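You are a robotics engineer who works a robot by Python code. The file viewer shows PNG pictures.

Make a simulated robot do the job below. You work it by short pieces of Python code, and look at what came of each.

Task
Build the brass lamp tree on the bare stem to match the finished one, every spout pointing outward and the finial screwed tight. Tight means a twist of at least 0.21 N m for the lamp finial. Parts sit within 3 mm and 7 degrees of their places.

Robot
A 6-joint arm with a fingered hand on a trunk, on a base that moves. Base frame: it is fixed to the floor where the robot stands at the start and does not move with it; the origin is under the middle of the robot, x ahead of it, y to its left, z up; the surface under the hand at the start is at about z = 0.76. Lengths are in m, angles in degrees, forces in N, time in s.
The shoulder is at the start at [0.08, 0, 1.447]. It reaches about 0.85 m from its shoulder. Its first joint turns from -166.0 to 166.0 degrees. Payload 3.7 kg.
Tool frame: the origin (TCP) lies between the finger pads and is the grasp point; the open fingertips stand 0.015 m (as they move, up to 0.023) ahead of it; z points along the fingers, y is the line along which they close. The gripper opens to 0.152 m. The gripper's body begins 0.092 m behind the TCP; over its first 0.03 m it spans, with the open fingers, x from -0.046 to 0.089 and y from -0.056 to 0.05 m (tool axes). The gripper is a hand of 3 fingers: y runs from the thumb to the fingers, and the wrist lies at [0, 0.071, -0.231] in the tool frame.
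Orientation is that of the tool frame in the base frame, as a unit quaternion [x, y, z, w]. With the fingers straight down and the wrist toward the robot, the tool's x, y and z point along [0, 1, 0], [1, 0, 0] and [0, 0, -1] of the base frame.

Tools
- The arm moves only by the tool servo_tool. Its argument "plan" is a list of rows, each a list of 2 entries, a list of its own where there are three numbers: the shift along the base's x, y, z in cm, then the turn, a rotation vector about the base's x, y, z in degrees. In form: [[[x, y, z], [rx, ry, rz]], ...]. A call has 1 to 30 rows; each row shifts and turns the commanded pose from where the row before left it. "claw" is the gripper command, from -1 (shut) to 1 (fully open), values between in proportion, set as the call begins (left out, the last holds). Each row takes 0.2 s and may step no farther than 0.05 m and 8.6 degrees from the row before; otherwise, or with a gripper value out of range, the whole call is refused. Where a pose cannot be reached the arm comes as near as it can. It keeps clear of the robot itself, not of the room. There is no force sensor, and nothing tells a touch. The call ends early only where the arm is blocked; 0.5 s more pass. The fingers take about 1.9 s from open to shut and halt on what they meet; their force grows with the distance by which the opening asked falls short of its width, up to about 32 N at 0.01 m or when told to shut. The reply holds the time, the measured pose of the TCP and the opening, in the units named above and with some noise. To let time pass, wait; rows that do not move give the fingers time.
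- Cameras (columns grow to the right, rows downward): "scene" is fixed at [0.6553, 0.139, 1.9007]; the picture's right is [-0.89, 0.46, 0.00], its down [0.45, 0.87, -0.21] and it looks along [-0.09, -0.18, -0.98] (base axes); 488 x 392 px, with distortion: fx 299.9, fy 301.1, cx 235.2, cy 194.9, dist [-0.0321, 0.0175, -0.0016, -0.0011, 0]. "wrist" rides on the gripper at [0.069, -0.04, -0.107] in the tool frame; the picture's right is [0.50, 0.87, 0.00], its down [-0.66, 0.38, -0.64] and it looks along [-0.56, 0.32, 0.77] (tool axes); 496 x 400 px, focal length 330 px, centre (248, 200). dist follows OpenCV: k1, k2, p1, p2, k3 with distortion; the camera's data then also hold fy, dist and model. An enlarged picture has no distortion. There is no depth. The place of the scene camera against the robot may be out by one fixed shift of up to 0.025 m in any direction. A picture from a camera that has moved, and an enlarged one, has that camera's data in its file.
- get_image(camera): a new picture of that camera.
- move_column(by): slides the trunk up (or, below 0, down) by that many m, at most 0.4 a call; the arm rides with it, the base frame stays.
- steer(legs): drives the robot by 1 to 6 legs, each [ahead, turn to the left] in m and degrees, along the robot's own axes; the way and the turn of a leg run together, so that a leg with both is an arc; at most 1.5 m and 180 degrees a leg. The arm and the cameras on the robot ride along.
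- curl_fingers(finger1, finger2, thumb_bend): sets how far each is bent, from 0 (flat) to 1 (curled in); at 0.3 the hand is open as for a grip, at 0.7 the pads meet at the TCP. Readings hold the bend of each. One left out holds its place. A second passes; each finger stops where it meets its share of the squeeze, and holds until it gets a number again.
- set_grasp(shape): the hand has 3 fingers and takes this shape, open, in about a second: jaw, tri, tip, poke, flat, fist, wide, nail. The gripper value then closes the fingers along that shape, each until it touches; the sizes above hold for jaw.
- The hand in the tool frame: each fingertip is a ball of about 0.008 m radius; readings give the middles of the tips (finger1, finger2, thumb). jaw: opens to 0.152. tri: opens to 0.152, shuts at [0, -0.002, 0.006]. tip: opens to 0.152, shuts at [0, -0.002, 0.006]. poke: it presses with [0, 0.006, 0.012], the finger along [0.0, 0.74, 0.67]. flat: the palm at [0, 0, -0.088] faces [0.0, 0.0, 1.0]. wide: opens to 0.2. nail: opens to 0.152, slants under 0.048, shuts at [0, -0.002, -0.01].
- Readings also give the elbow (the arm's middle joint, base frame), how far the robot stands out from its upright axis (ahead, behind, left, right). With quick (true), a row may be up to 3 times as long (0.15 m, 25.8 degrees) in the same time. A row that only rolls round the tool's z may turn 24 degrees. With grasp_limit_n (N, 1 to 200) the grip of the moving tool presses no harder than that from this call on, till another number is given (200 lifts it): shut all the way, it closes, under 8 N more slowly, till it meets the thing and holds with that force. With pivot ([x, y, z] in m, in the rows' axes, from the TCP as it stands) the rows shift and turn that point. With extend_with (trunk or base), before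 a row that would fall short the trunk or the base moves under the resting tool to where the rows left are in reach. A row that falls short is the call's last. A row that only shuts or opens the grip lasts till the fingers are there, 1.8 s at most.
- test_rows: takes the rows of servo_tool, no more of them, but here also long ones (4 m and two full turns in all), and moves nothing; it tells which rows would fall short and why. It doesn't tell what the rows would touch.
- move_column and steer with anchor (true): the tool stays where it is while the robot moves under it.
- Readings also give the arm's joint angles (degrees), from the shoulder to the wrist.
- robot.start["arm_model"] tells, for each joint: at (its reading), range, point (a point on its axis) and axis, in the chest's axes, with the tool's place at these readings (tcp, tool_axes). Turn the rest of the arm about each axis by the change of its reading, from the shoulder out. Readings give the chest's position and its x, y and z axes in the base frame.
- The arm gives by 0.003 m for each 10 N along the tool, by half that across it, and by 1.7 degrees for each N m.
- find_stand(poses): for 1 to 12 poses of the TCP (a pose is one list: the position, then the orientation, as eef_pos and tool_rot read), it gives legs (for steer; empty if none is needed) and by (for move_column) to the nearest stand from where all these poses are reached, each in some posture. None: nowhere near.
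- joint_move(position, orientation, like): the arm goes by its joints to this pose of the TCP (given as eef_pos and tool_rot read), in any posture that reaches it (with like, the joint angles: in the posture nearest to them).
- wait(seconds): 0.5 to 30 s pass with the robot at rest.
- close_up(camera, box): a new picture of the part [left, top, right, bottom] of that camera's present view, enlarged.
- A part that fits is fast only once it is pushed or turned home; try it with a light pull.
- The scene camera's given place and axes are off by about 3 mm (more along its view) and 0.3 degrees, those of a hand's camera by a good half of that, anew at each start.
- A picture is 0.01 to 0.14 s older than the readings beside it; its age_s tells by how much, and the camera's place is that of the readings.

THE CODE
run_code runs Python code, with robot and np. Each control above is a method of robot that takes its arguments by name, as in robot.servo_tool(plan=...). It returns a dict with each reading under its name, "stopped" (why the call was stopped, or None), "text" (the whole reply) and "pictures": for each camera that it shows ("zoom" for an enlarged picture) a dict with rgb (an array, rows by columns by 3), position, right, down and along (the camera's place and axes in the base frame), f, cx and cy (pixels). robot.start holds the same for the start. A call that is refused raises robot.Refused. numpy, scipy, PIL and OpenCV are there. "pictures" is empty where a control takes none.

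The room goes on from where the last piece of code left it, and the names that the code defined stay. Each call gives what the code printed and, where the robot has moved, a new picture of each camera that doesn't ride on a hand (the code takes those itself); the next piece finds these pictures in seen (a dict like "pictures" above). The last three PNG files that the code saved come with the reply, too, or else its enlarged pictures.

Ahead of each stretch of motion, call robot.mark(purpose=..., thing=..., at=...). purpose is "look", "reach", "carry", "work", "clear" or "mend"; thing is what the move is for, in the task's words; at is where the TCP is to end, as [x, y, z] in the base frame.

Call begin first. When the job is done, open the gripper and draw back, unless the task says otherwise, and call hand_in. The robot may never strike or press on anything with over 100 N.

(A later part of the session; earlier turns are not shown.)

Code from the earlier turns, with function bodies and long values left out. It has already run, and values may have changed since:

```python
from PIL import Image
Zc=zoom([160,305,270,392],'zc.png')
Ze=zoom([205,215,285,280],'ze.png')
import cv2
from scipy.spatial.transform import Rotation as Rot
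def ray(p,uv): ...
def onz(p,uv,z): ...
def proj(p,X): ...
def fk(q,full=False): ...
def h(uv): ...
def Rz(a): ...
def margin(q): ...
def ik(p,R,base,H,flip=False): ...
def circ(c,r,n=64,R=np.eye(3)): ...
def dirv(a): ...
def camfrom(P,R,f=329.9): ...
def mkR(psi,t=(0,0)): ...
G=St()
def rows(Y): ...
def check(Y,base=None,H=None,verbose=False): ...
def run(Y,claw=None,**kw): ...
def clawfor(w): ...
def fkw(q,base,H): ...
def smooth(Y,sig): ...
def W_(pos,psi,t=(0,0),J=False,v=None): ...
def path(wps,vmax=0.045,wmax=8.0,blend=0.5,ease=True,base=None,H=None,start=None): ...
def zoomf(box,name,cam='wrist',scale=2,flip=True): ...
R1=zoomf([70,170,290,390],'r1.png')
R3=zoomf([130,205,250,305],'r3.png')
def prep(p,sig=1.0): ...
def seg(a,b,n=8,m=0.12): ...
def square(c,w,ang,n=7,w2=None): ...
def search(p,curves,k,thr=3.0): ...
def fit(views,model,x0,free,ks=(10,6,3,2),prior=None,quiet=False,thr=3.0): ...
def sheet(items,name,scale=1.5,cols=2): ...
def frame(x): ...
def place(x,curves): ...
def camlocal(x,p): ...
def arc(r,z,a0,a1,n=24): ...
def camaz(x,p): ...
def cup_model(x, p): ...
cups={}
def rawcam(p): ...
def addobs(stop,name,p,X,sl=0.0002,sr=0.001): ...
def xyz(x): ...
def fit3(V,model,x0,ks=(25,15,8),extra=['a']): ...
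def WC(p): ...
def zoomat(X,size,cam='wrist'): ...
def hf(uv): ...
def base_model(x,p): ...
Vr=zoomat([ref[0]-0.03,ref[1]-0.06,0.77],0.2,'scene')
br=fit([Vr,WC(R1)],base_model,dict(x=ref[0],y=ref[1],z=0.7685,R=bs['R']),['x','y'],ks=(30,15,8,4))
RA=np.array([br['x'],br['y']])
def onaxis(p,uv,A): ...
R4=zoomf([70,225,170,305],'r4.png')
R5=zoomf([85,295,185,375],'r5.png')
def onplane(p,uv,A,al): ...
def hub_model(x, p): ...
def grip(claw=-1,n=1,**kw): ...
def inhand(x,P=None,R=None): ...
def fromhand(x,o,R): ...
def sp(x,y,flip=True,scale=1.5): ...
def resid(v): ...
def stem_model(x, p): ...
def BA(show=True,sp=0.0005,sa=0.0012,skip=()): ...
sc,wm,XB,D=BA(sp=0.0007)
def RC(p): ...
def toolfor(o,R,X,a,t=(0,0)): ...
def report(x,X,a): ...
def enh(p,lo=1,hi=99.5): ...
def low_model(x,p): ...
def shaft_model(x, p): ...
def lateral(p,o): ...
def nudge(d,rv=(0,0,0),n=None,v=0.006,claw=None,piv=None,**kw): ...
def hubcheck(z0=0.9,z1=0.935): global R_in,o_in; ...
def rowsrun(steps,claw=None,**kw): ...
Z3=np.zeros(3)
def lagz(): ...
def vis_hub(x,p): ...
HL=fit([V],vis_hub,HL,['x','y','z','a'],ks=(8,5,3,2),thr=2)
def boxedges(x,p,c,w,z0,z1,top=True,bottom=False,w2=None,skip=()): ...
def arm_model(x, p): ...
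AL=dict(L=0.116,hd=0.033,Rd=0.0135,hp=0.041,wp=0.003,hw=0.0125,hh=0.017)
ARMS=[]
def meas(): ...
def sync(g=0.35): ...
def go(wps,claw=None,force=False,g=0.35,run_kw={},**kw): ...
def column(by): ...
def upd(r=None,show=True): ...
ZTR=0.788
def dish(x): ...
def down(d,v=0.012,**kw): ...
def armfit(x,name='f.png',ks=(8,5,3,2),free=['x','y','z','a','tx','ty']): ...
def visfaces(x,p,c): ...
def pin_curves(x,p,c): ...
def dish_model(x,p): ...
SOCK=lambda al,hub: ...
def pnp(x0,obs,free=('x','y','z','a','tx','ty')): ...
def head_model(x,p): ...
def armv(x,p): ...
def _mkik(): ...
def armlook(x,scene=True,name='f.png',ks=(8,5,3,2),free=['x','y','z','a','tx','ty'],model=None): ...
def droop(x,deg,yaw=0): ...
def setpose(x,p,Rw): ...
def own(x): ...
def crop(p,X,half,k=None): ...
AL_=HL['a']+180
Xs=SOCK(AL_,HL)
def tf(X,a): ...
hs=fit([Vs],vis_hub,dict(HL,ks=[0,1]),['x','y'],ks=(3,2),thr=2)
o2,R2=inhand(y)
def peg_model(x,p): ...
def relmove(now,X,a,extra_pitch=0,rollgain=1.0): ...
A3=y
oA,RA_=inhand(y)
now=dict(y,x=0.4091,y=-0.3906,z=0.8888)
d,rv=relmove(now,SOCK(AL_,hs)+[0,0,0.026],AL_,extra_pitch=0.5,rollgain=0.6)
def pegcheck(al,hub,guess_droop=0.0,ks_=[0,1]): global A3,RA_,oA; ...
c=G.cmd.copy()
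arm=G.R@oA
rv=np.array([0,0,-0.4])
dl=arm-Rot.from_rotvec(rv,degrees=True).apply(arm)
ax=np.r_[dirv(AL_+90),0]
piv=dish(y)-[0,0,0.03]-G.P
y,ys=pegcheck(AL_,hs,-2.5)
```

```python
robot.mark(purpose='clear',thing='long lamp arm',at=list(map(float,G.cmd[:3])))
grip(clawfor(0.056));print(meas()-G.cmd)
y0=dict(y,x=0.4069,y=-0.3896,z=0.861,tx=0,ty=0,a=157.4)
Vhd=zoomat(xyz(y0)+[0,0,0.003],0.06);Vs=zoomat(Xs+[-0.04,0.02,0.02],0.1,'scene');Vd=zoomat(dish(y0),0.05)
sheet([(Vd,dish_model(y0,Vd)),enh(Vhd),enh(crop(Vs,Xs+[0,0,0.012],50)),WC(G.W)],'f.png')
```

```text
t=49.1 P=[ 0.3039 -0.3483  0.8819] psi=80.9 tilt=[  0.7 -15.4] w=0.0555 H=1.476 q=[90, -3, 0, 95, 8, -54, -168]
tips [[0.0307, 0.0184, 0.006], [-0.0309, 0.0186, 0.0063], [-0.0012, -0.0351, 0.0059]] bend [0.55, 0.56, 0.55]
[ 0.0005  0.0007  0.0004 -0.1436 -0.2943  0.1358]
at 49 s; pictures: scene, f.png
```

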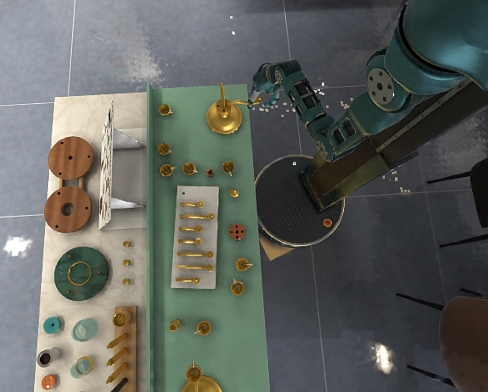

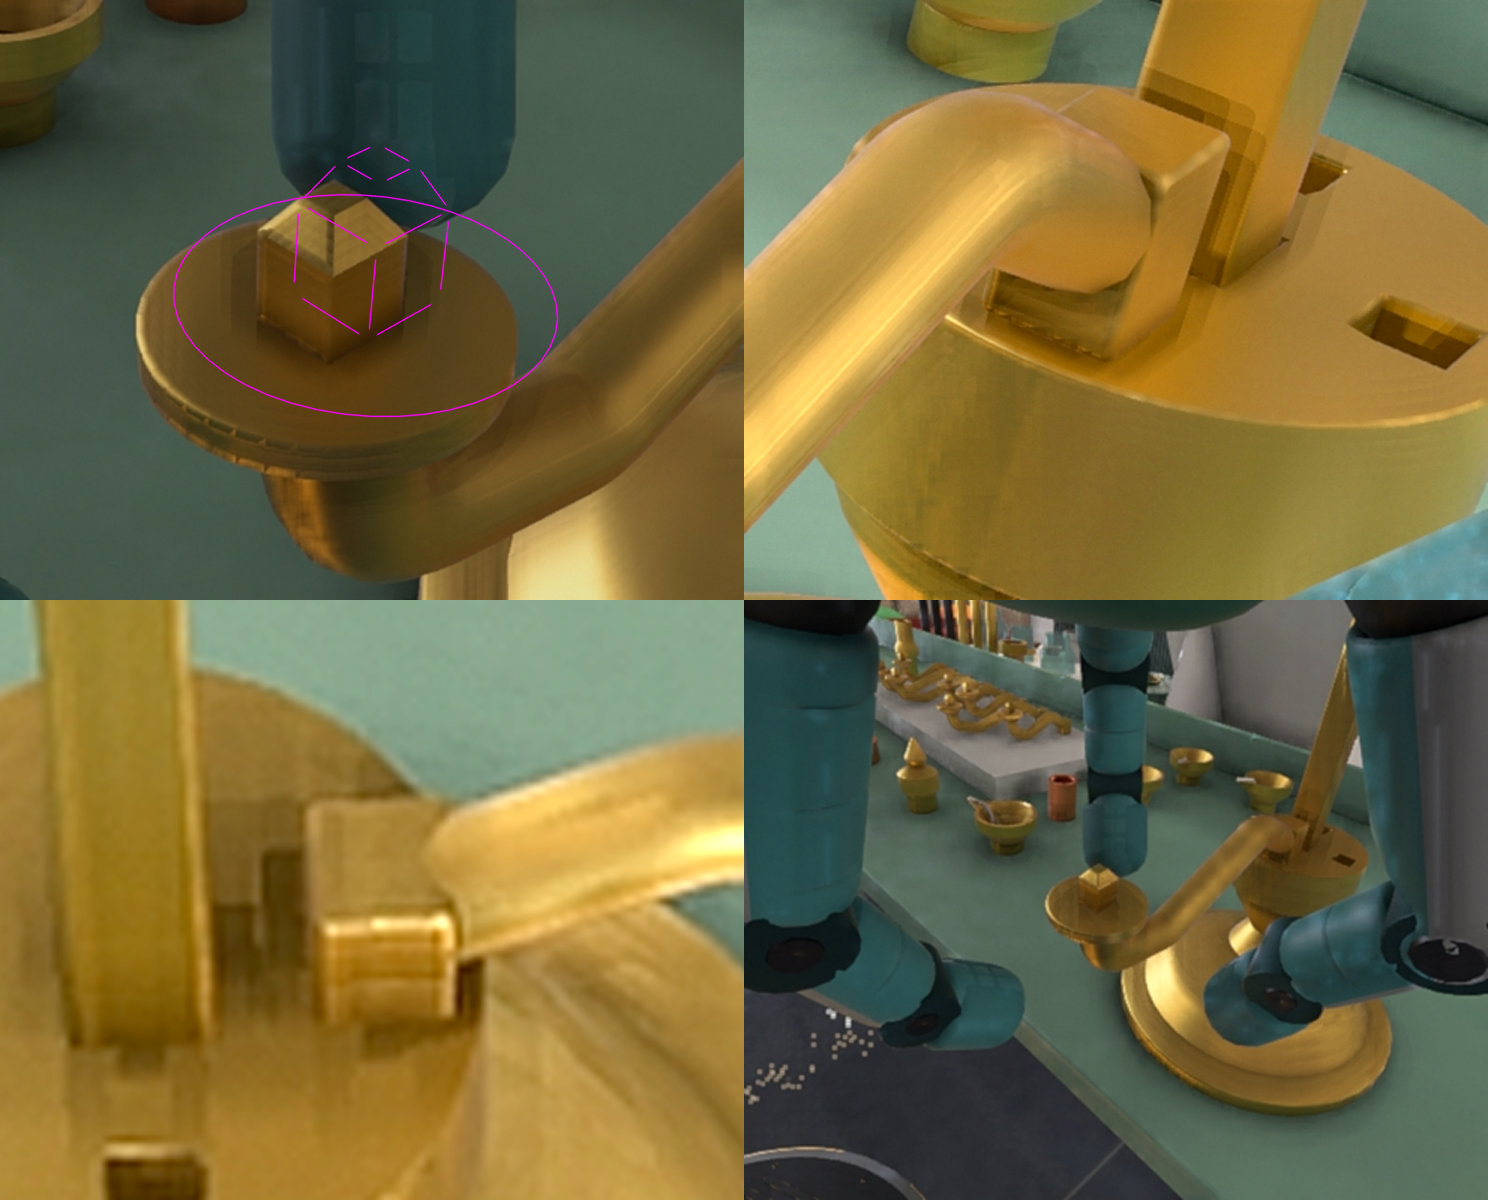

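```python
Vw=zoomat(xyz(HL)+[0,0,-0.003],0.085)
def hub_part(x,p):
    az,d=camaz(x,p);cs=[arc(x['R'],0,az+x.get('a0',-100),az+x.get('a1',100),50)]
    for k in x.get('ks',[]): cs+=square((*(x['rs']*dirv(90*k)),0),x['ws'],0,5)
    if x.get('bottom',0): cs.append(arc(x['R'],-x['h'],az-50,az+50,20))
    return place(x,cs)
hw_=fit([Vw],hub_part,dict(HL,ks=[3],a0=-5,a1=135,bottom=0),['x','y','z'],ks=(10,6,4,3,2),thr=1.5)
S_=SOCK(AL_,hw_);y1=dict(y0,x=S_[0],y=S_[1],z=S_[2])
obs=[(Vhd,(0.006,0.006,0),sp(1110,360),1),(Vhd,(0.006,-0.006,0),sp(986,310),1),(Vhd,(-0.006,0.006,0.016),sp(1231,137),1),(Vhd,(-0.006,-0.006,0.016),sp(1100,84),1),(Vhd,(0.006,0.006,0.016),sp(1160,181),1)]
y1=pnp(y1,obs,free=('z',));print('hub top',hw_['z'])
y2=fit([Vd],dish_model,dict(y1,held=0),['x','y'],ks=(40,25,12,6),quiet=True,thr=1.5);y2=fit([Vd],dish_model,y2,['x','y','z'],ks=(5,3,2),thr=1.5)
print(dish(y2),dish(y1))
sheet([(Vw,hub_part(hw_,Vw)+place(y1,boxedges(y1,Vw,np.zeros(2),0.012,0,0.016,bottom=True))),(Vd,dish_model(y2,Vd))],'f.png')
```

```text
{'x': 0.4153, 'y': -0.3934, 'z': 0.8664} ['43/70 med 0.36']
{'z': 0.8669} [13.4 -3.9 24.3  4.9  4.3  5.6 14.1  7.8  5.6  3.7]
hub top 0.8664324907455665
{'x': 0.4011, 'y': -0.3839, 'z': 0.8648} ['15/128 med 0.42']
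[ 0.2949 -0.3397  0.8978] [ 0.2904 -0.3414  0.8999]
at 49 s; pictures: f.png
```

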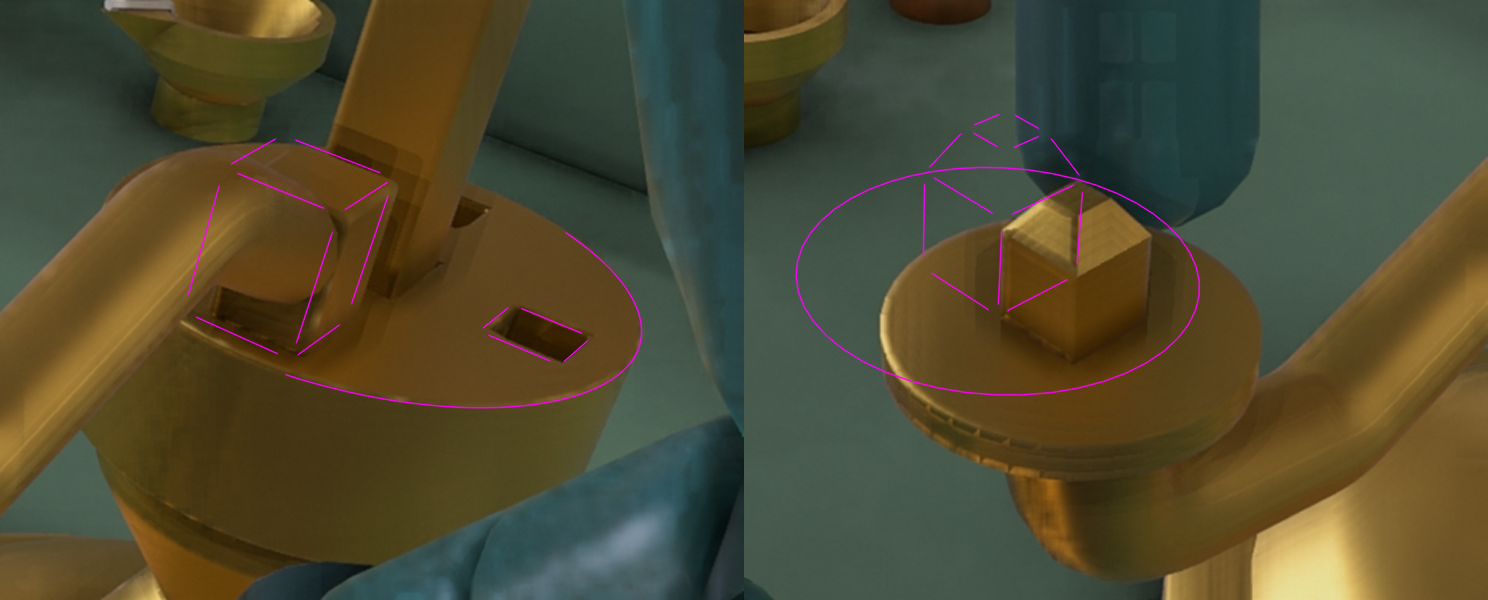

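```python
hw_=fit([Vw],hub_part,dict(HL,ks=[3],a0=-25,a1=135,bottom=0),['x','y'],ks=(10,6,4,3,2),thr=1.5)
S_=SOCK(AL_,hw_);y1=dict(y0,x=S_[0],y=S_[1],z=S_[2])
y1=pnp(y1,obs,free=('z',));print('hub top',hw_['z'])
Pd=onz(Vd,sp(328,215),0.8925+0.0104)
y2=dict(y1,held=0);dd=Pd-[0,0,0.0104]-dish(y2);y2.update(x=y2['x']+dd[0],y=y2['y']+dd[1],z=y2['z']+dd[2])
y2=fit([Vd],dish_model,y2,['x','y'],ks=(12,6),quiet=True,thr=1.5);y2=fit([Vd],dish_model,y2,['x','y','z'],ks=(5,3,2),thr=1.5)
print(dish(y2),dish(y1))
sheet([(Vw,hub_part(hw_,Vw)+place(y1,boxedges(y1,Vw,np.zeros(2),0.012,0,0.016,bottom=True))),(Vd,dish_model(y2,Vd))],'f.png')
```

```text
{'x': 0.4278, 'y': -0.3961} ['23/70 med 0.54']
{'z': 0.861} [ -4.7  -3.1   1.3   3.2  -8.6  -3.   -4.1  -2.7 -10.8  -3.3]
hub top 0.8603
{'x': 0.4049, 'y': -0.3876, 'z': 0.8594} ['45/128 med 0.40']
[ 0.2987 -0.3434  0.8924] [ 0.3028 -0.3441  0.894 ]
at 49 s; pictures: f.png
```

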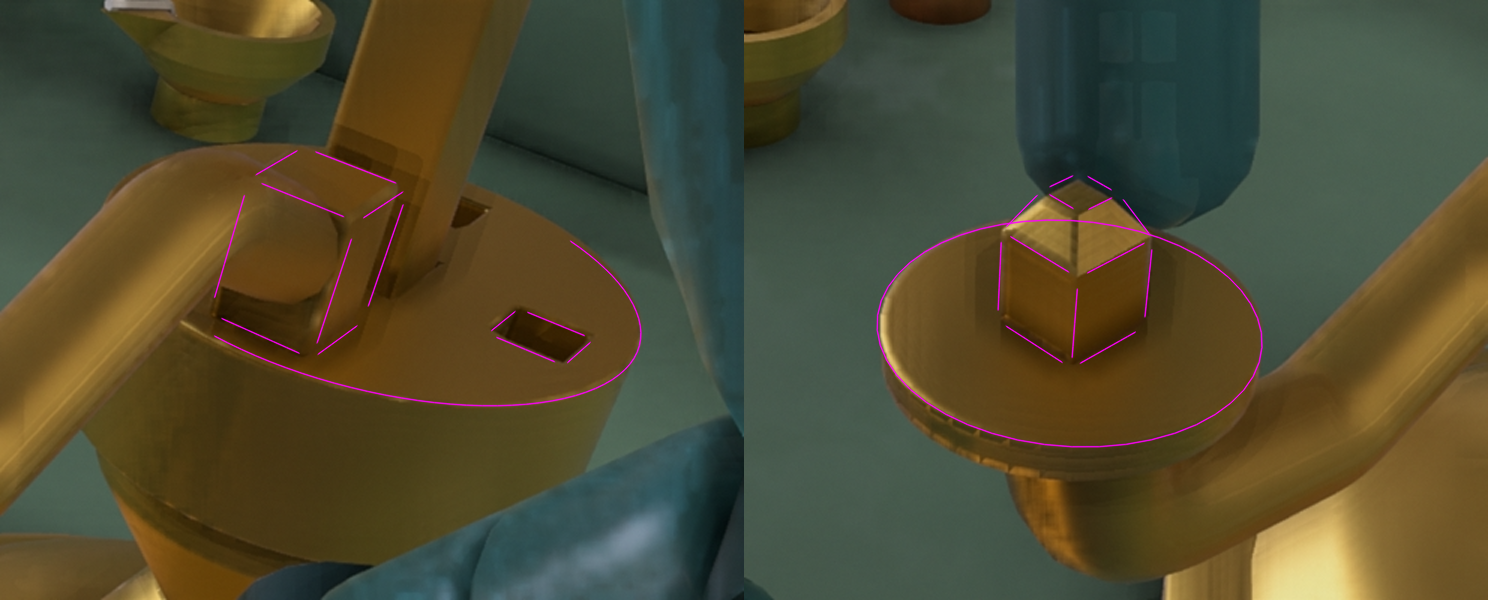

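```python
PLACED={157.4:dict(y1)}
def bargrip(kind,opt):
    """arm origin and axes in the tool frame"""
    xc,hc,sl,spread=(0.046,0.0188,15.,0.018) if kind=='L' else (0.035,0.0143,7.5,0.025)
    t=np.array([np.cos(np.radians(sl)),0,-np.sin(np.radians(sl))]);z=np.array([-np.sin(np.radians(sl)),0,-np.cos(np.radians(sl))])
    x=t if opt==1 else -t;Rt=np.stack([x,np.cross(z,x),z],1)
    s=spread/0.866;yb=0.5*s-0.0115
    tcp=np.array([xc,0,hc])-Rt@[0,yb,0.006]
    return -Rt.T@tcp,Rt.T
def bestH(poses,base,Hs=np.arange(1.15,1.476,0.025)):
    m=[min(margin(ik(p,mkR(ps,t),base,H)) for p,ps,t in poses) for H in Hs];i=int(np.argmax(m));q=ik(poses[0][0],mkR(*poses[0][1:]),base,Hs[i])
    return round(float(m[i]),1),round(float(Hs[i]),3),round(float(m[-1]),1),None if q is None else int(q[6])
for i,x in enumerate(ARMS):
    ARMS[i]=dict(AL,id=i,x=x['x'],y=x['y'],z=ZTR,a=152.0,L=0.115 if x['L']>0.1 else 0.0705,pw=0.008,pl=0.018,tx=0,ty=0)
for opt in (1,2):
    o,R=bargrip('L',opt);print('opt',opt,o)
    for i in (2,5,6): print('  pick',i,bestH([toolfor(o,R,xyz(ARMS[i])+[0,0,d],152) for d in (0,0.04)],G.base))
    for al in (247.4,-22.6,67.4): print('  place',al,bestH([toolfor(o,R,SOCK(al,HL)+[0,0,d],al) for d in (0,0.03)],G.base))
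```

```text
opt 1 [-0.0396 -0.0011  0.0361]
  pick 2 (19.9, 1.425, -99.0, -45)
  pick 5 (6.4, 1.325, -99.0, -39)
  pick 6 (-0.9, 1.25, -99.0, -42)
  place 247.4 (32.0, 1.425, -99.0, 117)
  place -22.6 (-12.6, 1.3, -99.0, 59)
  place 67.4 (-5.8, 1.475, -5.8, -23)
opt 2 [ 0.0396 -0.0011  0.0361]
  pick 2 (43.5, 1.425, 30.1, 84)
  pick 5 (48.0, 1.375, -99.0, 104)
  pick 6 (45.4, 1.35, -99.0, 110)
  place 247.4 (-14.1, 1.3, -99.0, -58)
  place -22.6 (28.7, 1.425, -99.0, -114)
  place 67.4 (36.0, 1.475, 36.0, 133)
at 49 s; pictures: none, as the robot has not moved
```

```python
Ct=camfrom(np.zeros(3),np.eye(3));Ct=WC(Ct)
FD={'f1':30.,'f2':150.,'th':270.}
def jointpos(f,uv,off=0.0115):
    e=np.r_[dirv(FD[f]),0];n=np.r_[dirv(FD[f]+90),0];o,d=ray(Ct,uv);s=np.sign(o@n);t=(s*off-o@n)/(d@n);X=o+t*d;return round(X@e,4),round(X[2],4)
print('r=.0355',jointpos('f1',sp(183,422)),jointpos('th',sp(528,398)),jointpos('f1',sp(51,355),0.013),jointpos('th',sp(706,348),0.013))
print('r=.011 ',jointpos('f1',sp(266,390)),jointpos('th',sp(441,351)),jointpos('f1',sp(149,335),0.013),jointpos('th',sp(596,336),0.013))
print('r=.053 ',jointpos('f1',sp(112,450)),jointpos('th',sp(605,428)),jointpos('f1',sp(3,357),0.013),jointpos('th',sp(740,356),0.013))
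```

```text
r=.0355 (np.float64(0.0504), np.float64(-0.0161)) (np.float64(0.0421), np.float64(-0.0183)) (np.float64(0.0597), np.float64(-0.049)) (np.float64(0.0596), np.float64(-0.0507))
r=.011  (np.float64(0.0332), np.float64(-0.0136)) (np.float64(0.0228), np.float64(-0.0207)) (np.float64(0.0474), np.float64(-0.0452)) (np.float64(0.0469), np.float64(-0.0446))
r=.053  (np.float64(0.0633), np.float64(-0.0177)) (np.float64(0.0566), np.float64(-0.0201)) (np.float64(0.0642), np.float64(-0.0519)) (np.float64(0.0633), np.float64(-0.0516))
at 49 s; pictures: none, as the robot has not moved
```

```python
R1c,R2c,R3c,R4c,R5c,Vrc=[RC(p) for p in (R1,R2,R3,R4,R5,Vr)]
br=fit([Vrc,R1c],lambda x,p: base_model(x,p) if p['position'][2]<1.8 else place(x,[arc(x['R'],0,-113+28,-113+60,20),arc(x['R'],0,-113-70,-113-20,20)]),dict(x=0.962,y=0.510,z=0.765,R=0.075),['x','y'],ks=(20,10,5,3))
RA=np.array([br['x'],br['y']])
for nm,Z,u in [('tip',R2c,(640,51)),('body top L',R2c,(515,226)),('body bot L',R2c,(504,298)),('neck top L',R2c,(519,334)),('fin bot L',R2c,(503,420)),('fin bot R',R2c,(634,433)),('hubC top L',R2c,(384,605)),('hubC top R',R2c,(680,641)),('hubC bot L',R2c,(365,715)),('hubB top L',R3c,(376,441))]:
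    print(nm,[float(v) for v in onaxis(Z,hf(u),RA)],end='; ')
def rectify(p,org,al,x0,x1,h0,h1,ppm=8000):
    xs=np.arange(x0,x1,1/ppm);hs_=np.arange(h1,h0,-1/ppm);Xg,Hg=np.meshgrid(xs,hs_)
    Pw=np.array(org)+Xg[...,None]*np.r_[dirv(al),0]+Hg[...,None]*np.array([0,0,1.]);q=proj(p,Pw.reshape(-1,3)).reshape(*Xg.shape,2).astype(np.float32)
    im=cv2.remap(p['rgb'],q[...,0],q[...,1],cv2.INTER_CUBIC)
    for x in np.arange(np.ceil(x0*100)/100,x1,0.01):
        u=int((x-x0)*ppm);cv2.line(im,(u,0),(u,im.shape[0]),(0,255,255),1);cv2.putText(im,f'{x*1000:.0f}',(u+2,12),0,0.45,(255,255,255))
    for z in np.arange(np.ceil(h0*100)/100,h1,0.01):
        v=int((h1-z)*ppm);cv2.line(im,(0,v),(im.shape[1],v),(0,255,255),1);cv2.putText(im,f'{z*1000:.0f}',(2,v-2),0,0.45,(255,255,255))
    return im
ims=[rectify(R1c,[*(RA+0.0203*dirv(156.5)),0.8603],156.5,-0.012,0.135,-0.005,0.042),
     rectify(R4c,[*(RA+0.0203*dirv(-23.5)),0.8603],-23.5,-0.012,0.135,-0.005,0.042),
     rectify(R5c,[*(RA+0.0203*dirv(-68.5)),0.9673],-68.5,-0.012,0.135,-0.005,0.07)]
Image.fromarray(np.concatenate(ims,0)).save('f.png')
```

```text
Traceback (most recent call last):
  File "code64", line 1, in <module>
    R1c,R2c,R3c,R4c,R5c,Vrc=[RC(p) for p in (R1,R2,R3,R4,R5,Vr)]
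                             ~~^^^
  File "code31", line 4, in RC
    o,R=rawcam(p);q={k:v for k,v in p.items() if k!='raw'};q['position']=o;q['right'],q['down'],q['along']=R.T
        ~~~~~~^^^
  File "code19", line 6, in rawcam
    if abs(p['position'][2]-1.9)<0.05: return np.array(S0['position']),camR(S0)
           ~^^^^^^^^^^^^
IndexError: only integers, slices (`:`), ellipsis (`...`), numpy.newaxis (`None`) and integer or boolean arrays are valid indices
at 49 s; pictures: none, as the robot has not moved
```

```python
REF={k:RC(p) for k,p in dict(r1=R1,r3=R3,r4=R4,r5=R5,s=Vr).items()}
br=fit([REF['s'],REF['r1']],lambda x,p: base_model(x,p) if p['position'][2]<1.8 else place(x,[arc(x['R'],0,-113+28,-113+60,20),arc(x['R'],0,-113-70,-113-20,20)]),dict(x=0.962,y=0.510,z=0.765,R=0.075),['x','y'],ks=(20,10,5,3))
RA=np.array([br['x'],br['y']])
for nm,Z,u in [('tip',REF['r1'],(559,24)),('body top L',REF['r5'],(76,135)),('body bot L',REF['r5'],(60,228)),('neck top L',REF['r5'],(78,270)),('fin bot L',REF['r5'],(59,375)),('fin bot R',REF['r5'],(220,393)),('hubC top R',REF['r5'],(278,652)),('hubB top L',REF['r3'],(376,441))]:
    print(nm,[float(v) for v in onaxis(Z,hf(u),RA)],end='; ')
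def rectify(p,org,al,x0,x1,h0,h1,ppm=8000):
    xs=np.arange(x0,x1,1/ppm);hs_=np.arange(h1,h0,-1/ppm);Xg,Hg=np.meshgrid(xs,hs_)
    Pw=np.array(org)+Xg[...,None]*np.r_[dirv(al),0]+Hg[...,None]*np.array([0,0,1.]);q=proj(p,Pw.reshape(-1,3)).reshape(*Xg.shape,2).astype(np.float32)
    im=cv2.remap(p['rgb'],q[...,0],q[...,1],cv2.INTER_CUBIC)
    for x in np.arange(np.ceil(x0*100)/100,x1,0.01):
        u=int((x-x0)*ppm);cv2.line(im,(u,0),(u,im.shape[0]),(0,255,255),1);cv2.putText(im,f'{x*1000:.0f}',(u+2,12),0,0.45,(255,255,255))
    for z in np.arange(np.ceil(h0*100)/100,h1,0.01):
        v=int((h1-z)*ppm);cv2.line(im,(0,v),(im.shape[1],v),(0,255,255),1);cv2.putText(im,f'{z*1000:.0f}',(2,v-2),0,0.45,(255,255,255))
    return im
ims=[rectify(REF['r1'],[*(RA+0.0203*dirv(156.5)),0.8603],156.5,-0.012,0.135,-0.005,0.042),
     rectify(REF['r4'],[*(RA+0.0203*dirv(-23.5)),0.8603],-23.5,-0.012,0.135,-0.005,0.042),
     rectify(REF['r5'],[*(RA+0.0203*dirv(-68.5)),0.9673],-68.5,-0.012,0.135,-0.005,0.07)]
Image.fromarray(np.concatenate(ims,0)).save('f.png')
```

```text
{'x': 0.9631, 'y': 0.5119} ['26/40 med 0.12', '23/54 med 0.62']
tip [1.0688, 0.0003]; body top L [1.0387, 0.0162]; body bot L [1.0257, 0.0161]; neck top L [1.0202, 0.0122]; fin bot L [1.0051, 0.0122]; fin bot R [1.0054, -0.0128]; hubC top R [0.9689, -0.0299]; hubB top L [0.8603, 0.0291];
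at 49 s; pictures: f.png
```

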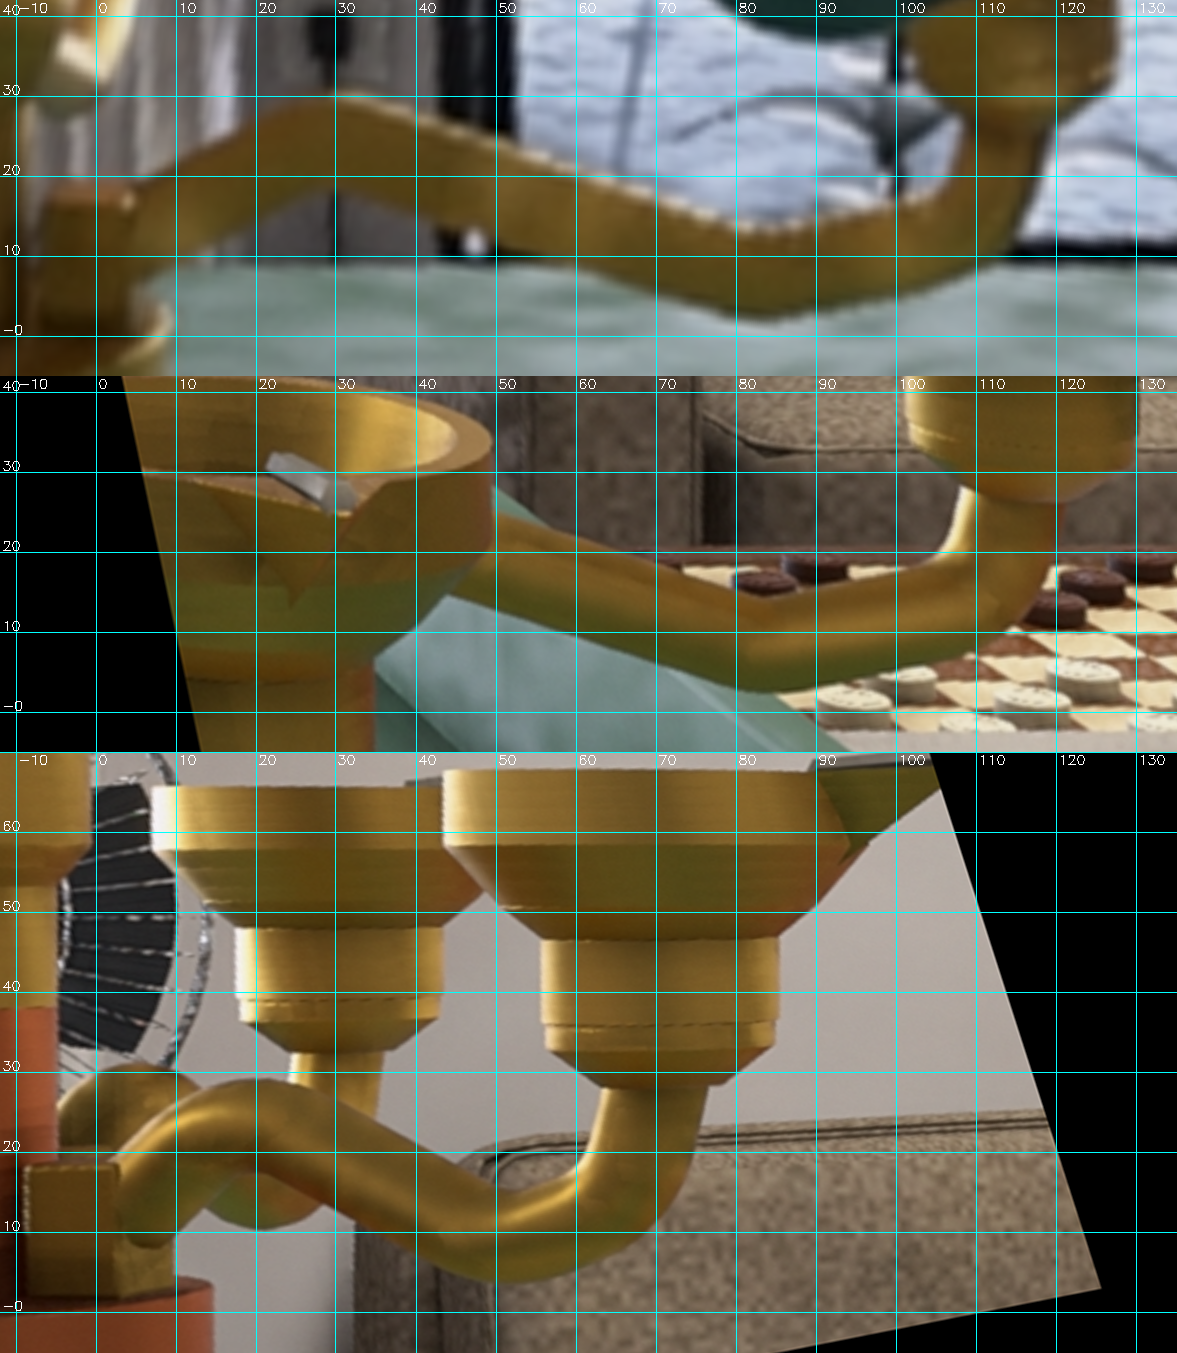

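```python
AL.update(hd=0.034,hh=0.016);ZTR=0.787
for x in ARMS: x.update(hd=0.034,hh=0.016,z=ZTR)
CL={'L':np.array([(5,12),(30,24.5),(83,8.3),(108,13.5),(113,25),(115,29)])/1e3,
    'S':np.array([(5,11.5),(11,18.5),(15,20.8),(19.5,21.5),(23.5,20.3),(27,18.3),(44,8.5),(48,7.3),(52,7),(57,8),(62,10.5),(68,18),(70,26)])/1e3}
def poly(P,step=0.002):
    s=np.r_[0,np.cumsum(np.linalg.norm(np.diff(P,axis=0),axis=1))];S=np.linspace(0,s[-1],int(s[-1]/step)+2);return np.stack([np.interp(S,s,P[:,k]) for k in range(P.shape[1])],1)
def withr(P,r): return np.c_[P,np.full(len(P),r)]
def arm_cloud(x,bar=True,peg=False):
    k='L' if x['L']>0.1 else 'S';c=poly(CL[k]);L=x['L']
    P=[withr(circ((L,0,0.0325),0.0114,24),0.0015),withr(circ((L,0,0.029),0.007,12),0.0015),withr(np.array([[L,0,0.038],[L,0,0.041]]),0.004),withr(np.array([[a,b,z] for a in(-.003,.003) for b in(-.003,.003) for z in(.003,.008,.013)]),0.0035)]
    if bar: P.append(withr(np.c_[c[:,0],0*c[:,0],c[:,1]],0.0053))
    if peg: P.append(withr(np.array([[0,0,-z] for z in (0.004,0.01,0.017)]),0.005))
    P=np.concatenate(P);o,R=frame(x);return np.c_[o+P[:,:3]@R.T,P[:,3]]
def cup_cloud(x):
    P=np.concatenate([withr(circ((0,0,-0.002),0.022,36),0.002),withr(circ((0,0,-0.008),0.022,36),0.002),withr(circ((0,0,-0.016),0.016,24),0.002),withr(circ((0,0,-0.028),0.011,16),0.003),withr(np.array([[0.027,0,-0.002]]),0.006),withr(np.array([[0.033,0,0],[0.037,0,0.001]]),0.003)])
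    o,R=frame(x);return np.c_[o+P[:,:3]@R.T,P[:,3]]
def cyl_cloud(xy,r,z0,z1):
    zs=np.arange(z0,z1+1e-6,0.004)
    if r<0.01: return withr(np.array([[*xy,z] for z in zs]),r)
    return withr(np.concatenate([circ((*xy,z),r-0.002,max(12,int(r*1500))) for z in zs]),0.002)
def hand_caps(rs):
    C=[]
    for (nm,a),r in zip(FD.items(),np.broadcast_to(rs,3)):
        e=np.r_[dirv(a),0];z=np.array([0,0,1.])
        T=r*e+0.006*z;J1=(0.028+(r-0.011)*0.76)*e-0.0175*z;J2=(0.047+(r-0.011)*0.43)*e-0.048*z;J3=0.035*e-0.1*z
        C+=[(nm+'d',T,J1,0.0098),(nm+'m',J1,J2,0.012),(nm+'p',J2,J3,0.0145)]
    C+=[('palm',np.array([0,0,-0.135]),np.array([0,0.03,-0.18]),0.05),('cam',np.array([0.0693,-0.04,-0.112]),np.array([0.073,-0.042,-0.118]),0.022),('brk',np.array([0.03,-0.017,-0.14]),np.array([0.07,-0.04,-0.12]),0.012),('wrist',np.array([0,0.03,-0.18]),np.array([0,0.071,-0.231]),0.06)]
    return C
def segd(P,a,b):
    d=b-a;t=np.clip((P-a)@d/(d@d),0,1);return np.linalg.norm(P-a-t[:,None]*d,axis=1)
def clearance(P,R,rs,clouds,top=3):
    out=[]
    for nm,a,b,r in hand_caps(rs):
        a=P+R@a;b=P+R@b
        for k,c in clouds.items(): out.append((round(float((segd(c[:,:3],a,b)-c[:,3]).min()-r)*1e3,1),nm,k))
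    return sorted(out)[:top]
def bargrip(kind,opt,xc=None,spread=None,yaw=0,sl=None):
    c=poly(CL[kind],0.0005);xc=xc or (0.054 if kind=='L' else 0.035);spread=spread or (0.018 if kind=='L' else 0.012)
    hx=lambda x: np.interp(x,c[:,0],c[:,1]);s0=17 if kind=='L' else 27
    for _ in range(3):
        dx=spread*np.cos(np.radians(s0));s0=np.degrees(np.arctan2(hx(xc-dx)-hx(xc+dx),2*dx))
    sl=s0 if sl is None else sl;hc=(hx(xc-dx)+hx(xc+dx))/4+hx(xc)/2
    t=np.array([np.cos(np.radians(sl)),0,-np.sin(np.radians(sl))]);z=np.array([-np.sin(np.radians(sl)),0,-np.cos(np.radians(sl))])
    x=t if opt==1 else -t;Rt=np.stack([x,np.cross(z,x),z],1)
    s=spread/0.866;yb=0.5*s-0.0125
    tcp=np.array([xc,0,hc])-Rt@[0,yb,0.006]
    return -Rt.T@tcp,Rt.T,dict(s=s,th=0.0125-yb,sl=sl,off=hx(xc)-(hx(xc-dx)+hx(xc+dx))/2)
for xc in (0.05,0.054):
  o,R,inf=bargrip('L',1,xc);print(xc,inf)
  p,ps,t=toolfor(o,R,xyz(ARMS[2]),152);cl={i:arm_cloud(ARMS[i]) for i in (1,3)};cl['own']=arm_cloud(ARMS[2],bar=False)
  for rs in ([inf['s'],inf['s'],inf['th']],[inf['s']+0.012,inf['s']+0.012,inf['th']+0.006],0.03): print('  ',np.round(rs,4),clearance(p,mkR(ps,t),rs,cl))
for xc,spd in ((0.035,0.012),(0.035,0.009),(0.032,0.009),(0.035,0.016),(0.036,0.025)):
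  o,R,inf=bargrip('S',1,xc,spd);p,ps,t=toolfor(o,R,xyz(ARMS[1]),152);print(xc,spd,{k:round(float(v),4) for k,v in inf.items()},clearance(p,mkR(ps,t),[inf['s'],inf['s'],inf['th']],{'own':arm_cloud(ARMS[1],bar=False)}))
```

```text
0.05 {'s': 0.020785219399538105, 'th': 0.014607390300230949, 'sl': np.float64(16.996316128659306), 'off': np.float64(0.0)}
   [0.0208 0.0208 0.0146] [(0.2, 'thm', 1), (2.4, 'thd', 1), (5.5, 'f1m', 3)]
   [0.0328 0.0328 0.0206] [(-2.4, 'thm', 1), (-0.6, 'thd', 1), (6.2, 'f1m', 'own')]
   0.03 [(-4.5, 'thd', 1), (-4.4, 'thm', 1), (6.3, 'f1m', 3)]
0.054 {'s': 0.020785219399538105, 'th': 0.014607390300230949, 'sl': np.float64(16.996316128659313), 'off': np.float64(3.469446951953614e-18)}
   [0.0208 0.0208 0.0146] [(-2.4, 'thm', 1), (-0.2, 'thd', 1), (4.8, 'f1m', 'own')]
   [0.0328 0.0328 0.0206] [(-4.9, 'thm', 1), (-3.3, 'thd', 1), (4.0, 'f1m', 'own')]
   0.03 [(-7.7, 'thd', 1), (-6.5, 'thm', 1), (4.0, 'f1m', 'own')]
0.035 0.012 {'s': 0.0139, 'th': 0.0181, 'sl': 29.0858, 'off': -0.0002} [(0.0, 'f1m', 'own'), (3.0, 'f1d', 'own'), (11.1, 'f2d', 'own')]
0.035 0.009 {'s': 0.0104, 'th': 0.0198, 'sl': 29.9618, 'off': 0.0} [(0.1, 'f1m', 'own'), (3.1, 'f1d', 'own'), (11.4, 'thm', 'own')]
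0.032 0.009 {'s': 0.0104, 'th': 0.0198, 'sl': 29.9232, 'off': 0.0} [(-0.9, 'f1m', 'own'), (2.3, 'f1d', 'own'), (10.9, 'f2d', 'own')]
0.035 0.016 {'s': 0.0185, 'th': 0.0158, 'sl': 25.8921, 'off': -0.0005} [(-0.9, 'f1m', 'own'), (2.1, 'f1d', 'own'), (8.2, 'f2d', 'own')]
0.036 0.025 {'s': 0.0289, 'th': 0.0106, 'sl': 10.3728, 'off': -0.0012} [(-5.1, 'f1m', 'own'), (-3.0, 'f1d', 'own'), (0.4, 'f2d', 'own')]
at 49 s; pictures: none, as the robot has not moved
```

```python
for k in cups: cups[k].update(x=XB[k][0],y=XB[k][1],z=0.792,R=0.024,Ri=0.0209,tip=0.039,bx=0.0224,by=0.0083)
Vq=zoomat([0.56,-0.12,0.79],0.1,'scene');Vq2=zoomat([0.935,0.245,0.8],0.1,'scene');Vq3=zoomat([0.592,0.049,0.78],0.1,'scene')
def ring_model(x,p): return place(x,[circ((0,0,0),x['R'],40)]+([circ((0,0,0),x['Ri'],36)] if x.get('Ri') else []))
FIN=fit([Vq],ring_model,dict(x=0.5345,y=-0.0875,z=0.788,R=0.016),['x','y','R'],ks=(8,5,3))
SLV=fit([Vq],ring_model,dict(x=XB['pt3'][0],y=XB['pt3'][1],z=0.796,R=0.0122,Ri=0.009),['x','y','R','Ri'],ks=(4,3,2))
P_=onz(RC(Zc),h((114,202)),0.847)
SPB=fit([Vq2],ring_model,dict(x=P_[0],y=P_[1],z=0.847,R=0.0122,Ri=0.009),['x','y','R','Ri'],ks=(4,3,2))
P_=onz(RC(Ze),h((389,200)),0.782)
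HC=fit([Vq3],hub_model,dict(HL,x=P_[0],y=P_[1],z=0.782,a=-25,angc=45,bottom=0),['x','y','a'],ks=(6,4,3,2))
WORLD={'stem':cyl_cloud(xyz(HL)[:2],0.008,0.86,1.009),'hubL':cyl_cloud(xyz(HL)[:2],0.0295,0.84,0.859),'finial':np.r_[cyl_cloud((FIN['x'],FIN['y']),0.0163,0.76,0.795),cyl_cloud((FIN['x'],FIN['y']),0.007,0.79,0.818)],
'sleeve':cyl_cloud((SLV['x'],SLV['y']),0.0125,0.76,0.795),'spacer':cyl_cloud((SPB['x'],SPB['y']),0.016,0.76,0.846),'hubC':cyl_cloud((HC['x'],HC['y']),0.0295,0.76,0.781),
'wall':withr(poly(np.array([[0.6408,-0.6523,0.807],[*(np.array([0.6408,-0.6523])+1.5*dirv(66.6)),0.807]]),0.005),0.004),
'ref':np.r_[cyl_cloud(RA,0.13,0.99,1.04)[::7],cyl_cloud(RA,0.175,0.88,0.93)[::7]]}
for k in cups: WORLD[k]=cup_cloud(cups[k])
for i in range(1,8): WORLD[f'arm{i}']=arm_cloud(ARMS[i])
PLACED[157.4].update(x=0.4073,y=-0.3895,z=0.8605,hd=0.034);WORLD['L157']=arm_cloud(PLACED[157.4])
def pathclear(Y,rs,skip=(),held=None,base=None,H=None,top=3):
    base=base or G.base;H=H or G.H;worst={};cl={k:v for k,v in WORLD.items() if k not in skip}
    Yd=np.array([a+(b-a)*s for a,b in zip(Y[:-1],Y[1:]) for s in (0.33,0.67,1)])
    for n,y in enumerate(Yd):
        P=y[:3];R=mkR(y[3],y[4:]);caps=[(nm,P+R@a,P+R@b,r) for nm,a,b,r in hand_caps(rs)];q=ik(P,R,base,H)
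        if q is not None:
            _,_,Pj,_=fk(q,True);Pj=Pj@Rz(base[2]).T+[base[0],base[1],H];caps+=[('fore',Pj[4],Pj[5],0.055),('elbow',Pj[3],Pj[4],0.07),('upper',Pj[2],Pj[3],0.07)]
        if held is not None: caps+=[('held',P+R@a,P+R@b,r) for a,b,r in held]
        for k,c in cl.items():
            c0=c[:,:3].mean(0);rad=np.linalg.norm(c[:,:3]-c0,axis=1).max()
            for nm,a,b,r in caps:
                if segd(c0[None],a,b)[0]-rad-r>0.05: continue
                d=(segd(c[:,:3],a,b)-c[:,3]).min()-r
                if d<worst.get(k,(9,))[0]: worst[k]=(d,nm,n//3+1)
    out=sorted([(round(float(v[0])*1e3,1),k,v[1],v[2]) for k,v in worst.items()])[:top];print('  clear mm',out);return out
for H in (1.42,1.39,1.36):
    out=[]
    for opt,i,al in ((1,2,247.4),(2,5,67.4),(2,6,-22.6)):
        o,R,inf=bargrip('L',opt,0.047,0.016)
        for X,a,ds in ((xyz(ARMS[i]),152,(0,0.04)),(SOCK(al,HL),al,(0,0.03))):
            out.append(round(min(margin(ik(p,mkR(ps,t),G.base,H)) for p,ps,t in [toolfor(o,R,X+[0,0,d],a) for d in ds]),1))
    print(H,np.array(out))
```

```text
{'x': 0.536, 'y': -0.0872, 'R': 0.0166} ['33/41 med 0.21']
{'x': 0.5848, 'y': -0.2016, 'R': 0.0128, 'Ri': 0.0091} ['54/78 med 0.22']
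{'x': 0.9322, 'y': 0.244, 'R': 0.0127, 'Ri': 0.0089} ['65/78 med 0.11']
{'x': 0.5928, 'y': 0.05, 'a': -24.0462} ['120/169 med 0.48']
1.42 [19.4 29.2 35.2 32.6 20.3 25.4]
1.39 [14.1 26.  46.  30.8 35.3 25.5]
1.36 [ 9.3 21.4 47.2 26.1 45.2 20.8]
at 49 s; pictures: 203_zoom.png, 204_zoom.png, 205_zoom.png
```

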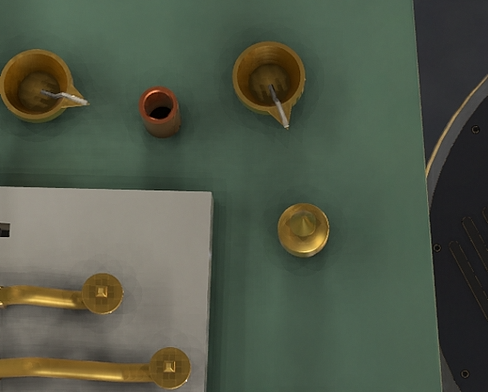

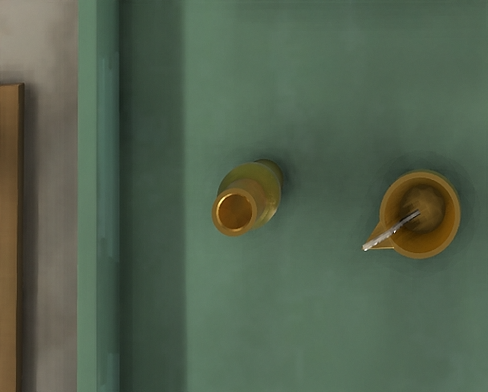

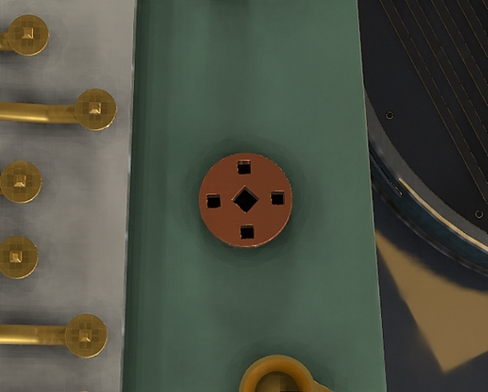

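```python
def bendfor(r): return float(0.3+0.4*(0.084-r)/0.076)
def curl(rs):
    r=robot.curl_fingers(finger1=bendfor(rs[0]),finger2=bendfor(rs[1]),thumb_bend=bendfor(rs[2]));upd(r);print('tips',r['fingertips'],r['bend']);return r
def plan(wps,rs,skip=(),held=None,**kw):
    kw.setdefault('start',G.cmd);Y=path(wps,**kw);ok=check(Y,kw.get('base'),kw.get('H'));cl=pathclear(Y,rs,skip,held,kw.get('base'),kw.get('H'))
    return Y,ok,(cl[0][0] if cl else 99)
def safe(wps,rs,claw=None,skip=(),held=None,minclear=2,g=0.35,run_kw={},**kw):
    Y,ok,c=plan(wps,rs,skip,held,**kw)
    if not ok or c<minclear: raise RuntimeError('path not ok')
    r=run(Y,claw,**run_kw);sync(g);return r
og,Rg,inf=bargrip('L',1,0.047,0.016);print(inf)
gp,gps,gt=toolfor(og,Rg,xyz(ARMS[2]),152)
robot.mark(purpose='reach',thing='long lamp arm',at=list(map(float,gp)))
c=G.cmd
safe([W_(c[:3]+[-0.008,0.003,0.05],c[3],c[4:]),W_(gp+[0,0,0.04+0.086],gps,gt)],0.036,blend=0.4)
column(-0.086)
curl([inf['s']+0.012,inf['s']+0.012,inf['th']+0.005])
def armv(x,p):
    return dish_model(x,p) if p.get('part')=='dish' else bar_model(x,p) if p.get('part')=='bar' else head_model(x,p)
def bar_model(x,p):
    """silhouette of the round bar"""
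    c=poly(CL['L' if x['L']>0.1 else 'S'],0.002);c=c[(c[:,0]>x.get('b0',0.012))&(c[:,0]<x.get('b1',x['L']-0.014))];P=np.c_[c[:,0],0*c[:,0],c[:,1]]
    t=np.gradient(P,axis=0);n=np.cross(t,camlocal(x,p)-P);n/=np.linalg.norm(n,axis=1,keepdims=True)
    return place(x,[P+n*x.get('rb',0.0052),P-n*x.get('rb',0.0052)])
def armviews(y):
    o,R=frame(y);Vd=zoomat(dish(y)+[0,0,0.003],0.045);Vd['part']='dish';Vh=zoomat(o+R@[0.003,0,0.006],0.055);Vb=zoomat(o+R@[y['L']/2,0,0.016],y['L']*1.15);Vb['part']='bar';return [Vd,Vh,Vb]
y=dict(ARMS[2],held=0);VV=armviews(y)
y=fit(VV,armv,y,['x','y'],ks=(12,8,5),quiet=True,thr=2);y=fit(VV,armv,y,['x','y','z','a'],ks=(5,3,2),thr=2)
sheet([(V,armv(y,V)) for V in VV]+[WC(G.W)],'f.png',scale=1.2)
```

```text
{'s': 0.018475750577367205, 'th': 0.015762124711316397, 'sl': np.float64(16.996316128659306), 'off': np.float64(0.0)}
rows 14 min margin 3.9 end margin 14.2 max joint step 13.6 max tilt 17.0
  clear mm [(11.2, 'L157', 'f1d', 1), (61.9, 'stem', 'thp', 5), (84.0, 'arm2', 'f1d', 13)]
t=52.4 P=[ 0.7105 -0.0668  0.9394] psi=61.9 tilt=[ -7.8 -14.9] w=0.0558 H=1.476 q=[-4, 24, 0, 70, -42, -101, -58]
  lag mm/deg [-2.4  0.5  1.3] [-0.11  0.19  0.05]
t=54.0 P=[ 0.7118 -0.0676  0.8536] psi=62.0 tilt=[ -7.9 -15. ] w=0.0558 H=1.389 q=[-4, 24, 0, 70, -42, -102, -58]
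  lag mm/deg [-0.9 -0.2  1.5] [-0.02  0.09 -0.02]
t=54.8 P=[ 0.712  -0.0676  0.8533] psi=61.9 tilt=[ -7.9 -15. ] w=0.0308 H=1.389 q=[-4, 24, 0, 70, -42, -102, -58]
tips [[0.0274, 0.016, 0.006], [-0.0262, 0.0156, 0.0061], [0.0005, -0.0201, 0.0061]] [0.58, 0.58, 0.63]
{'x': 0.7547, 'y': -0.0935, 'z': 0.7877, 'a': 152.0371} ['19/128 med 0.47', '4/35 med 0.30', '34/94 med 0.37']
at 55 s; pictures: scene, f.png
```

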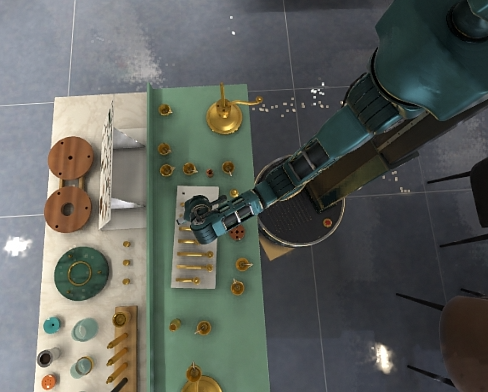

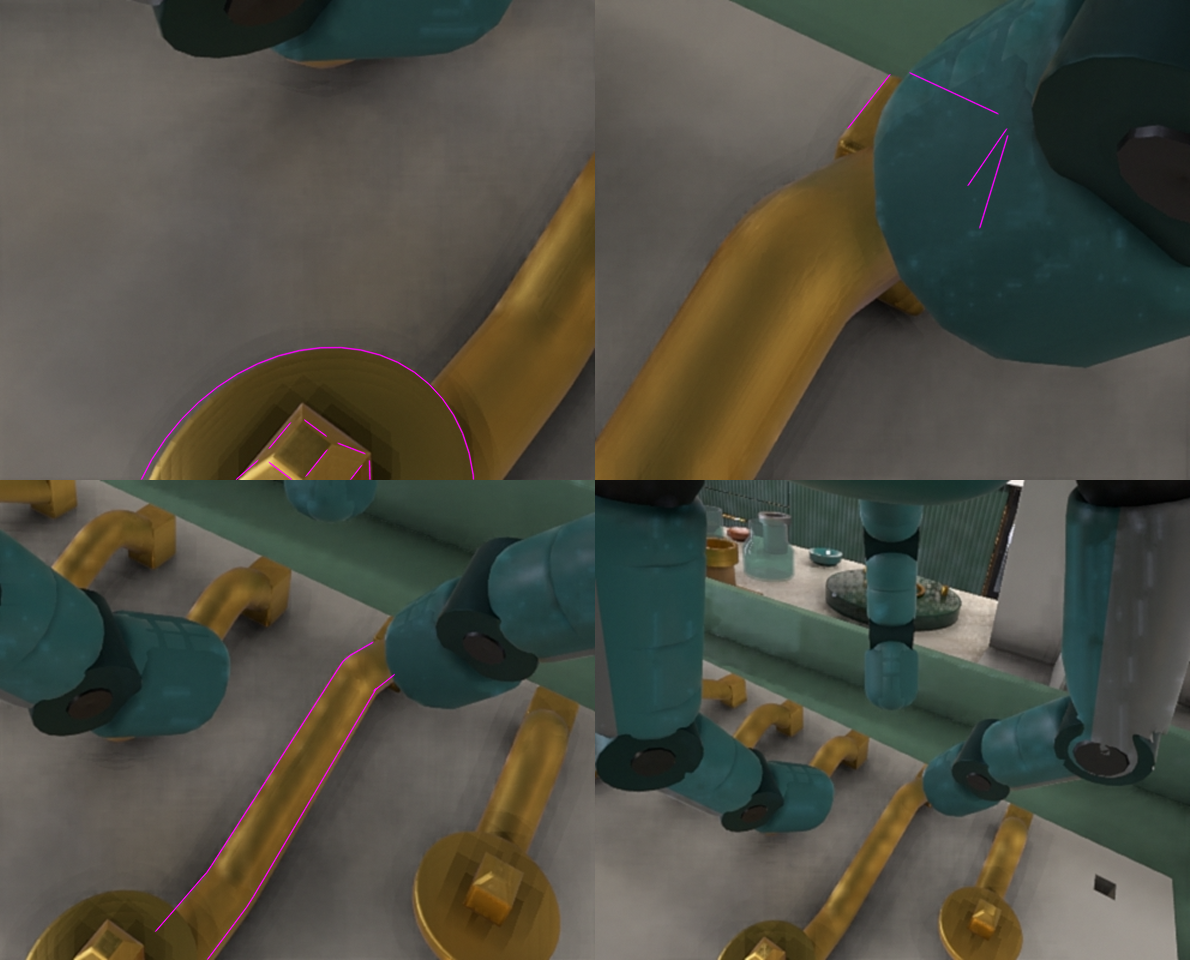

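```python
def toward(X,a,o,R):
    """shift and turn from the measured hand pose to the pose that has the part (o,R in the tool) at X, yaw a"""
    p,ps,t=toolfor(o,R,X,a);m=meas();m=0.5*m+0.5*G.cmd
    return p-G.P,Rot.from_matrix(mkR(ps,t)@mkR(m[3],m[4:]).T).as_rotvec(degrees=True)
d1,rv=toward(xyz(y),152,og,Rg);d2=gp-G.cmd[:3];print(d1,d2,rv)
down((d1+d2)/2,rv=rv)
grip(grasp_limit_n=20)
y=dict(y,held=0);VV=armviews(y)
y2=fit(VV,armv,y,['x','y'],ks=(12,8,5),quiet=True,thr=2);y2=fit(VV,armv,y2,['x','y','z','a','tx','ty'],ks=(5,3,2),thr=2)
oA,RA_=inhand(y2);print(oA,og,Rot.from_matrix(Rg.T@RA_).as_rotvec(degrees=True))
sheet([(V,armv(y2,V)) for V in VV]+[WC(G.W)],'f.png',scale=1.2)
```

```text
[ 0.0012 -0.0002 -0.0406] [ 0.0013 -0.0001 -0.0412] [-0.1516  0.0051  0.0379]
t=56.2 P=[ 0.7134 -0.0675  0.8147] psi=61.9 tilt=[ -8.2 -14.8] w=0.0308 H=1.389 q=[-4, 26, 0, 58, -42, -94, -51]
  cmd [  0.7125  -0.0673   0.8123  62.0089  -8.0051 -15.0007] lag mm [ 0.2 -0.7  1.2]
t=57.5 P=[ 0.7133 -0.067   0.8148] psi=61.9 tilt=[ -8.2 -14.8] w=0.0179 H=1.389 q=[-4, 26, 0, 58, -42, -94, -51]
tips [[0.0165, 0.0091, 0.0065], [-0.0203, 0.0107, 0.0065], [-0.0008, -0.0158, 0.0058]] bend [0.64, 0.62, 0.66]
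{'x': 0.7561, 'y': -0.0929, 'z': 0.7871, 'a': 151.7333, 'tx': -0.1789, 'ty': -0.3185} ['90/128 med 0.25', '9/35 med 0.23', '8/94 med 0.56']
[-0.0397 -0.0026  0.041 ] [-0.0393 -0.0033  0.0382] [-0.2454  0.4981 -0.1407]
at 58 s; pictures: scene, f.png
```

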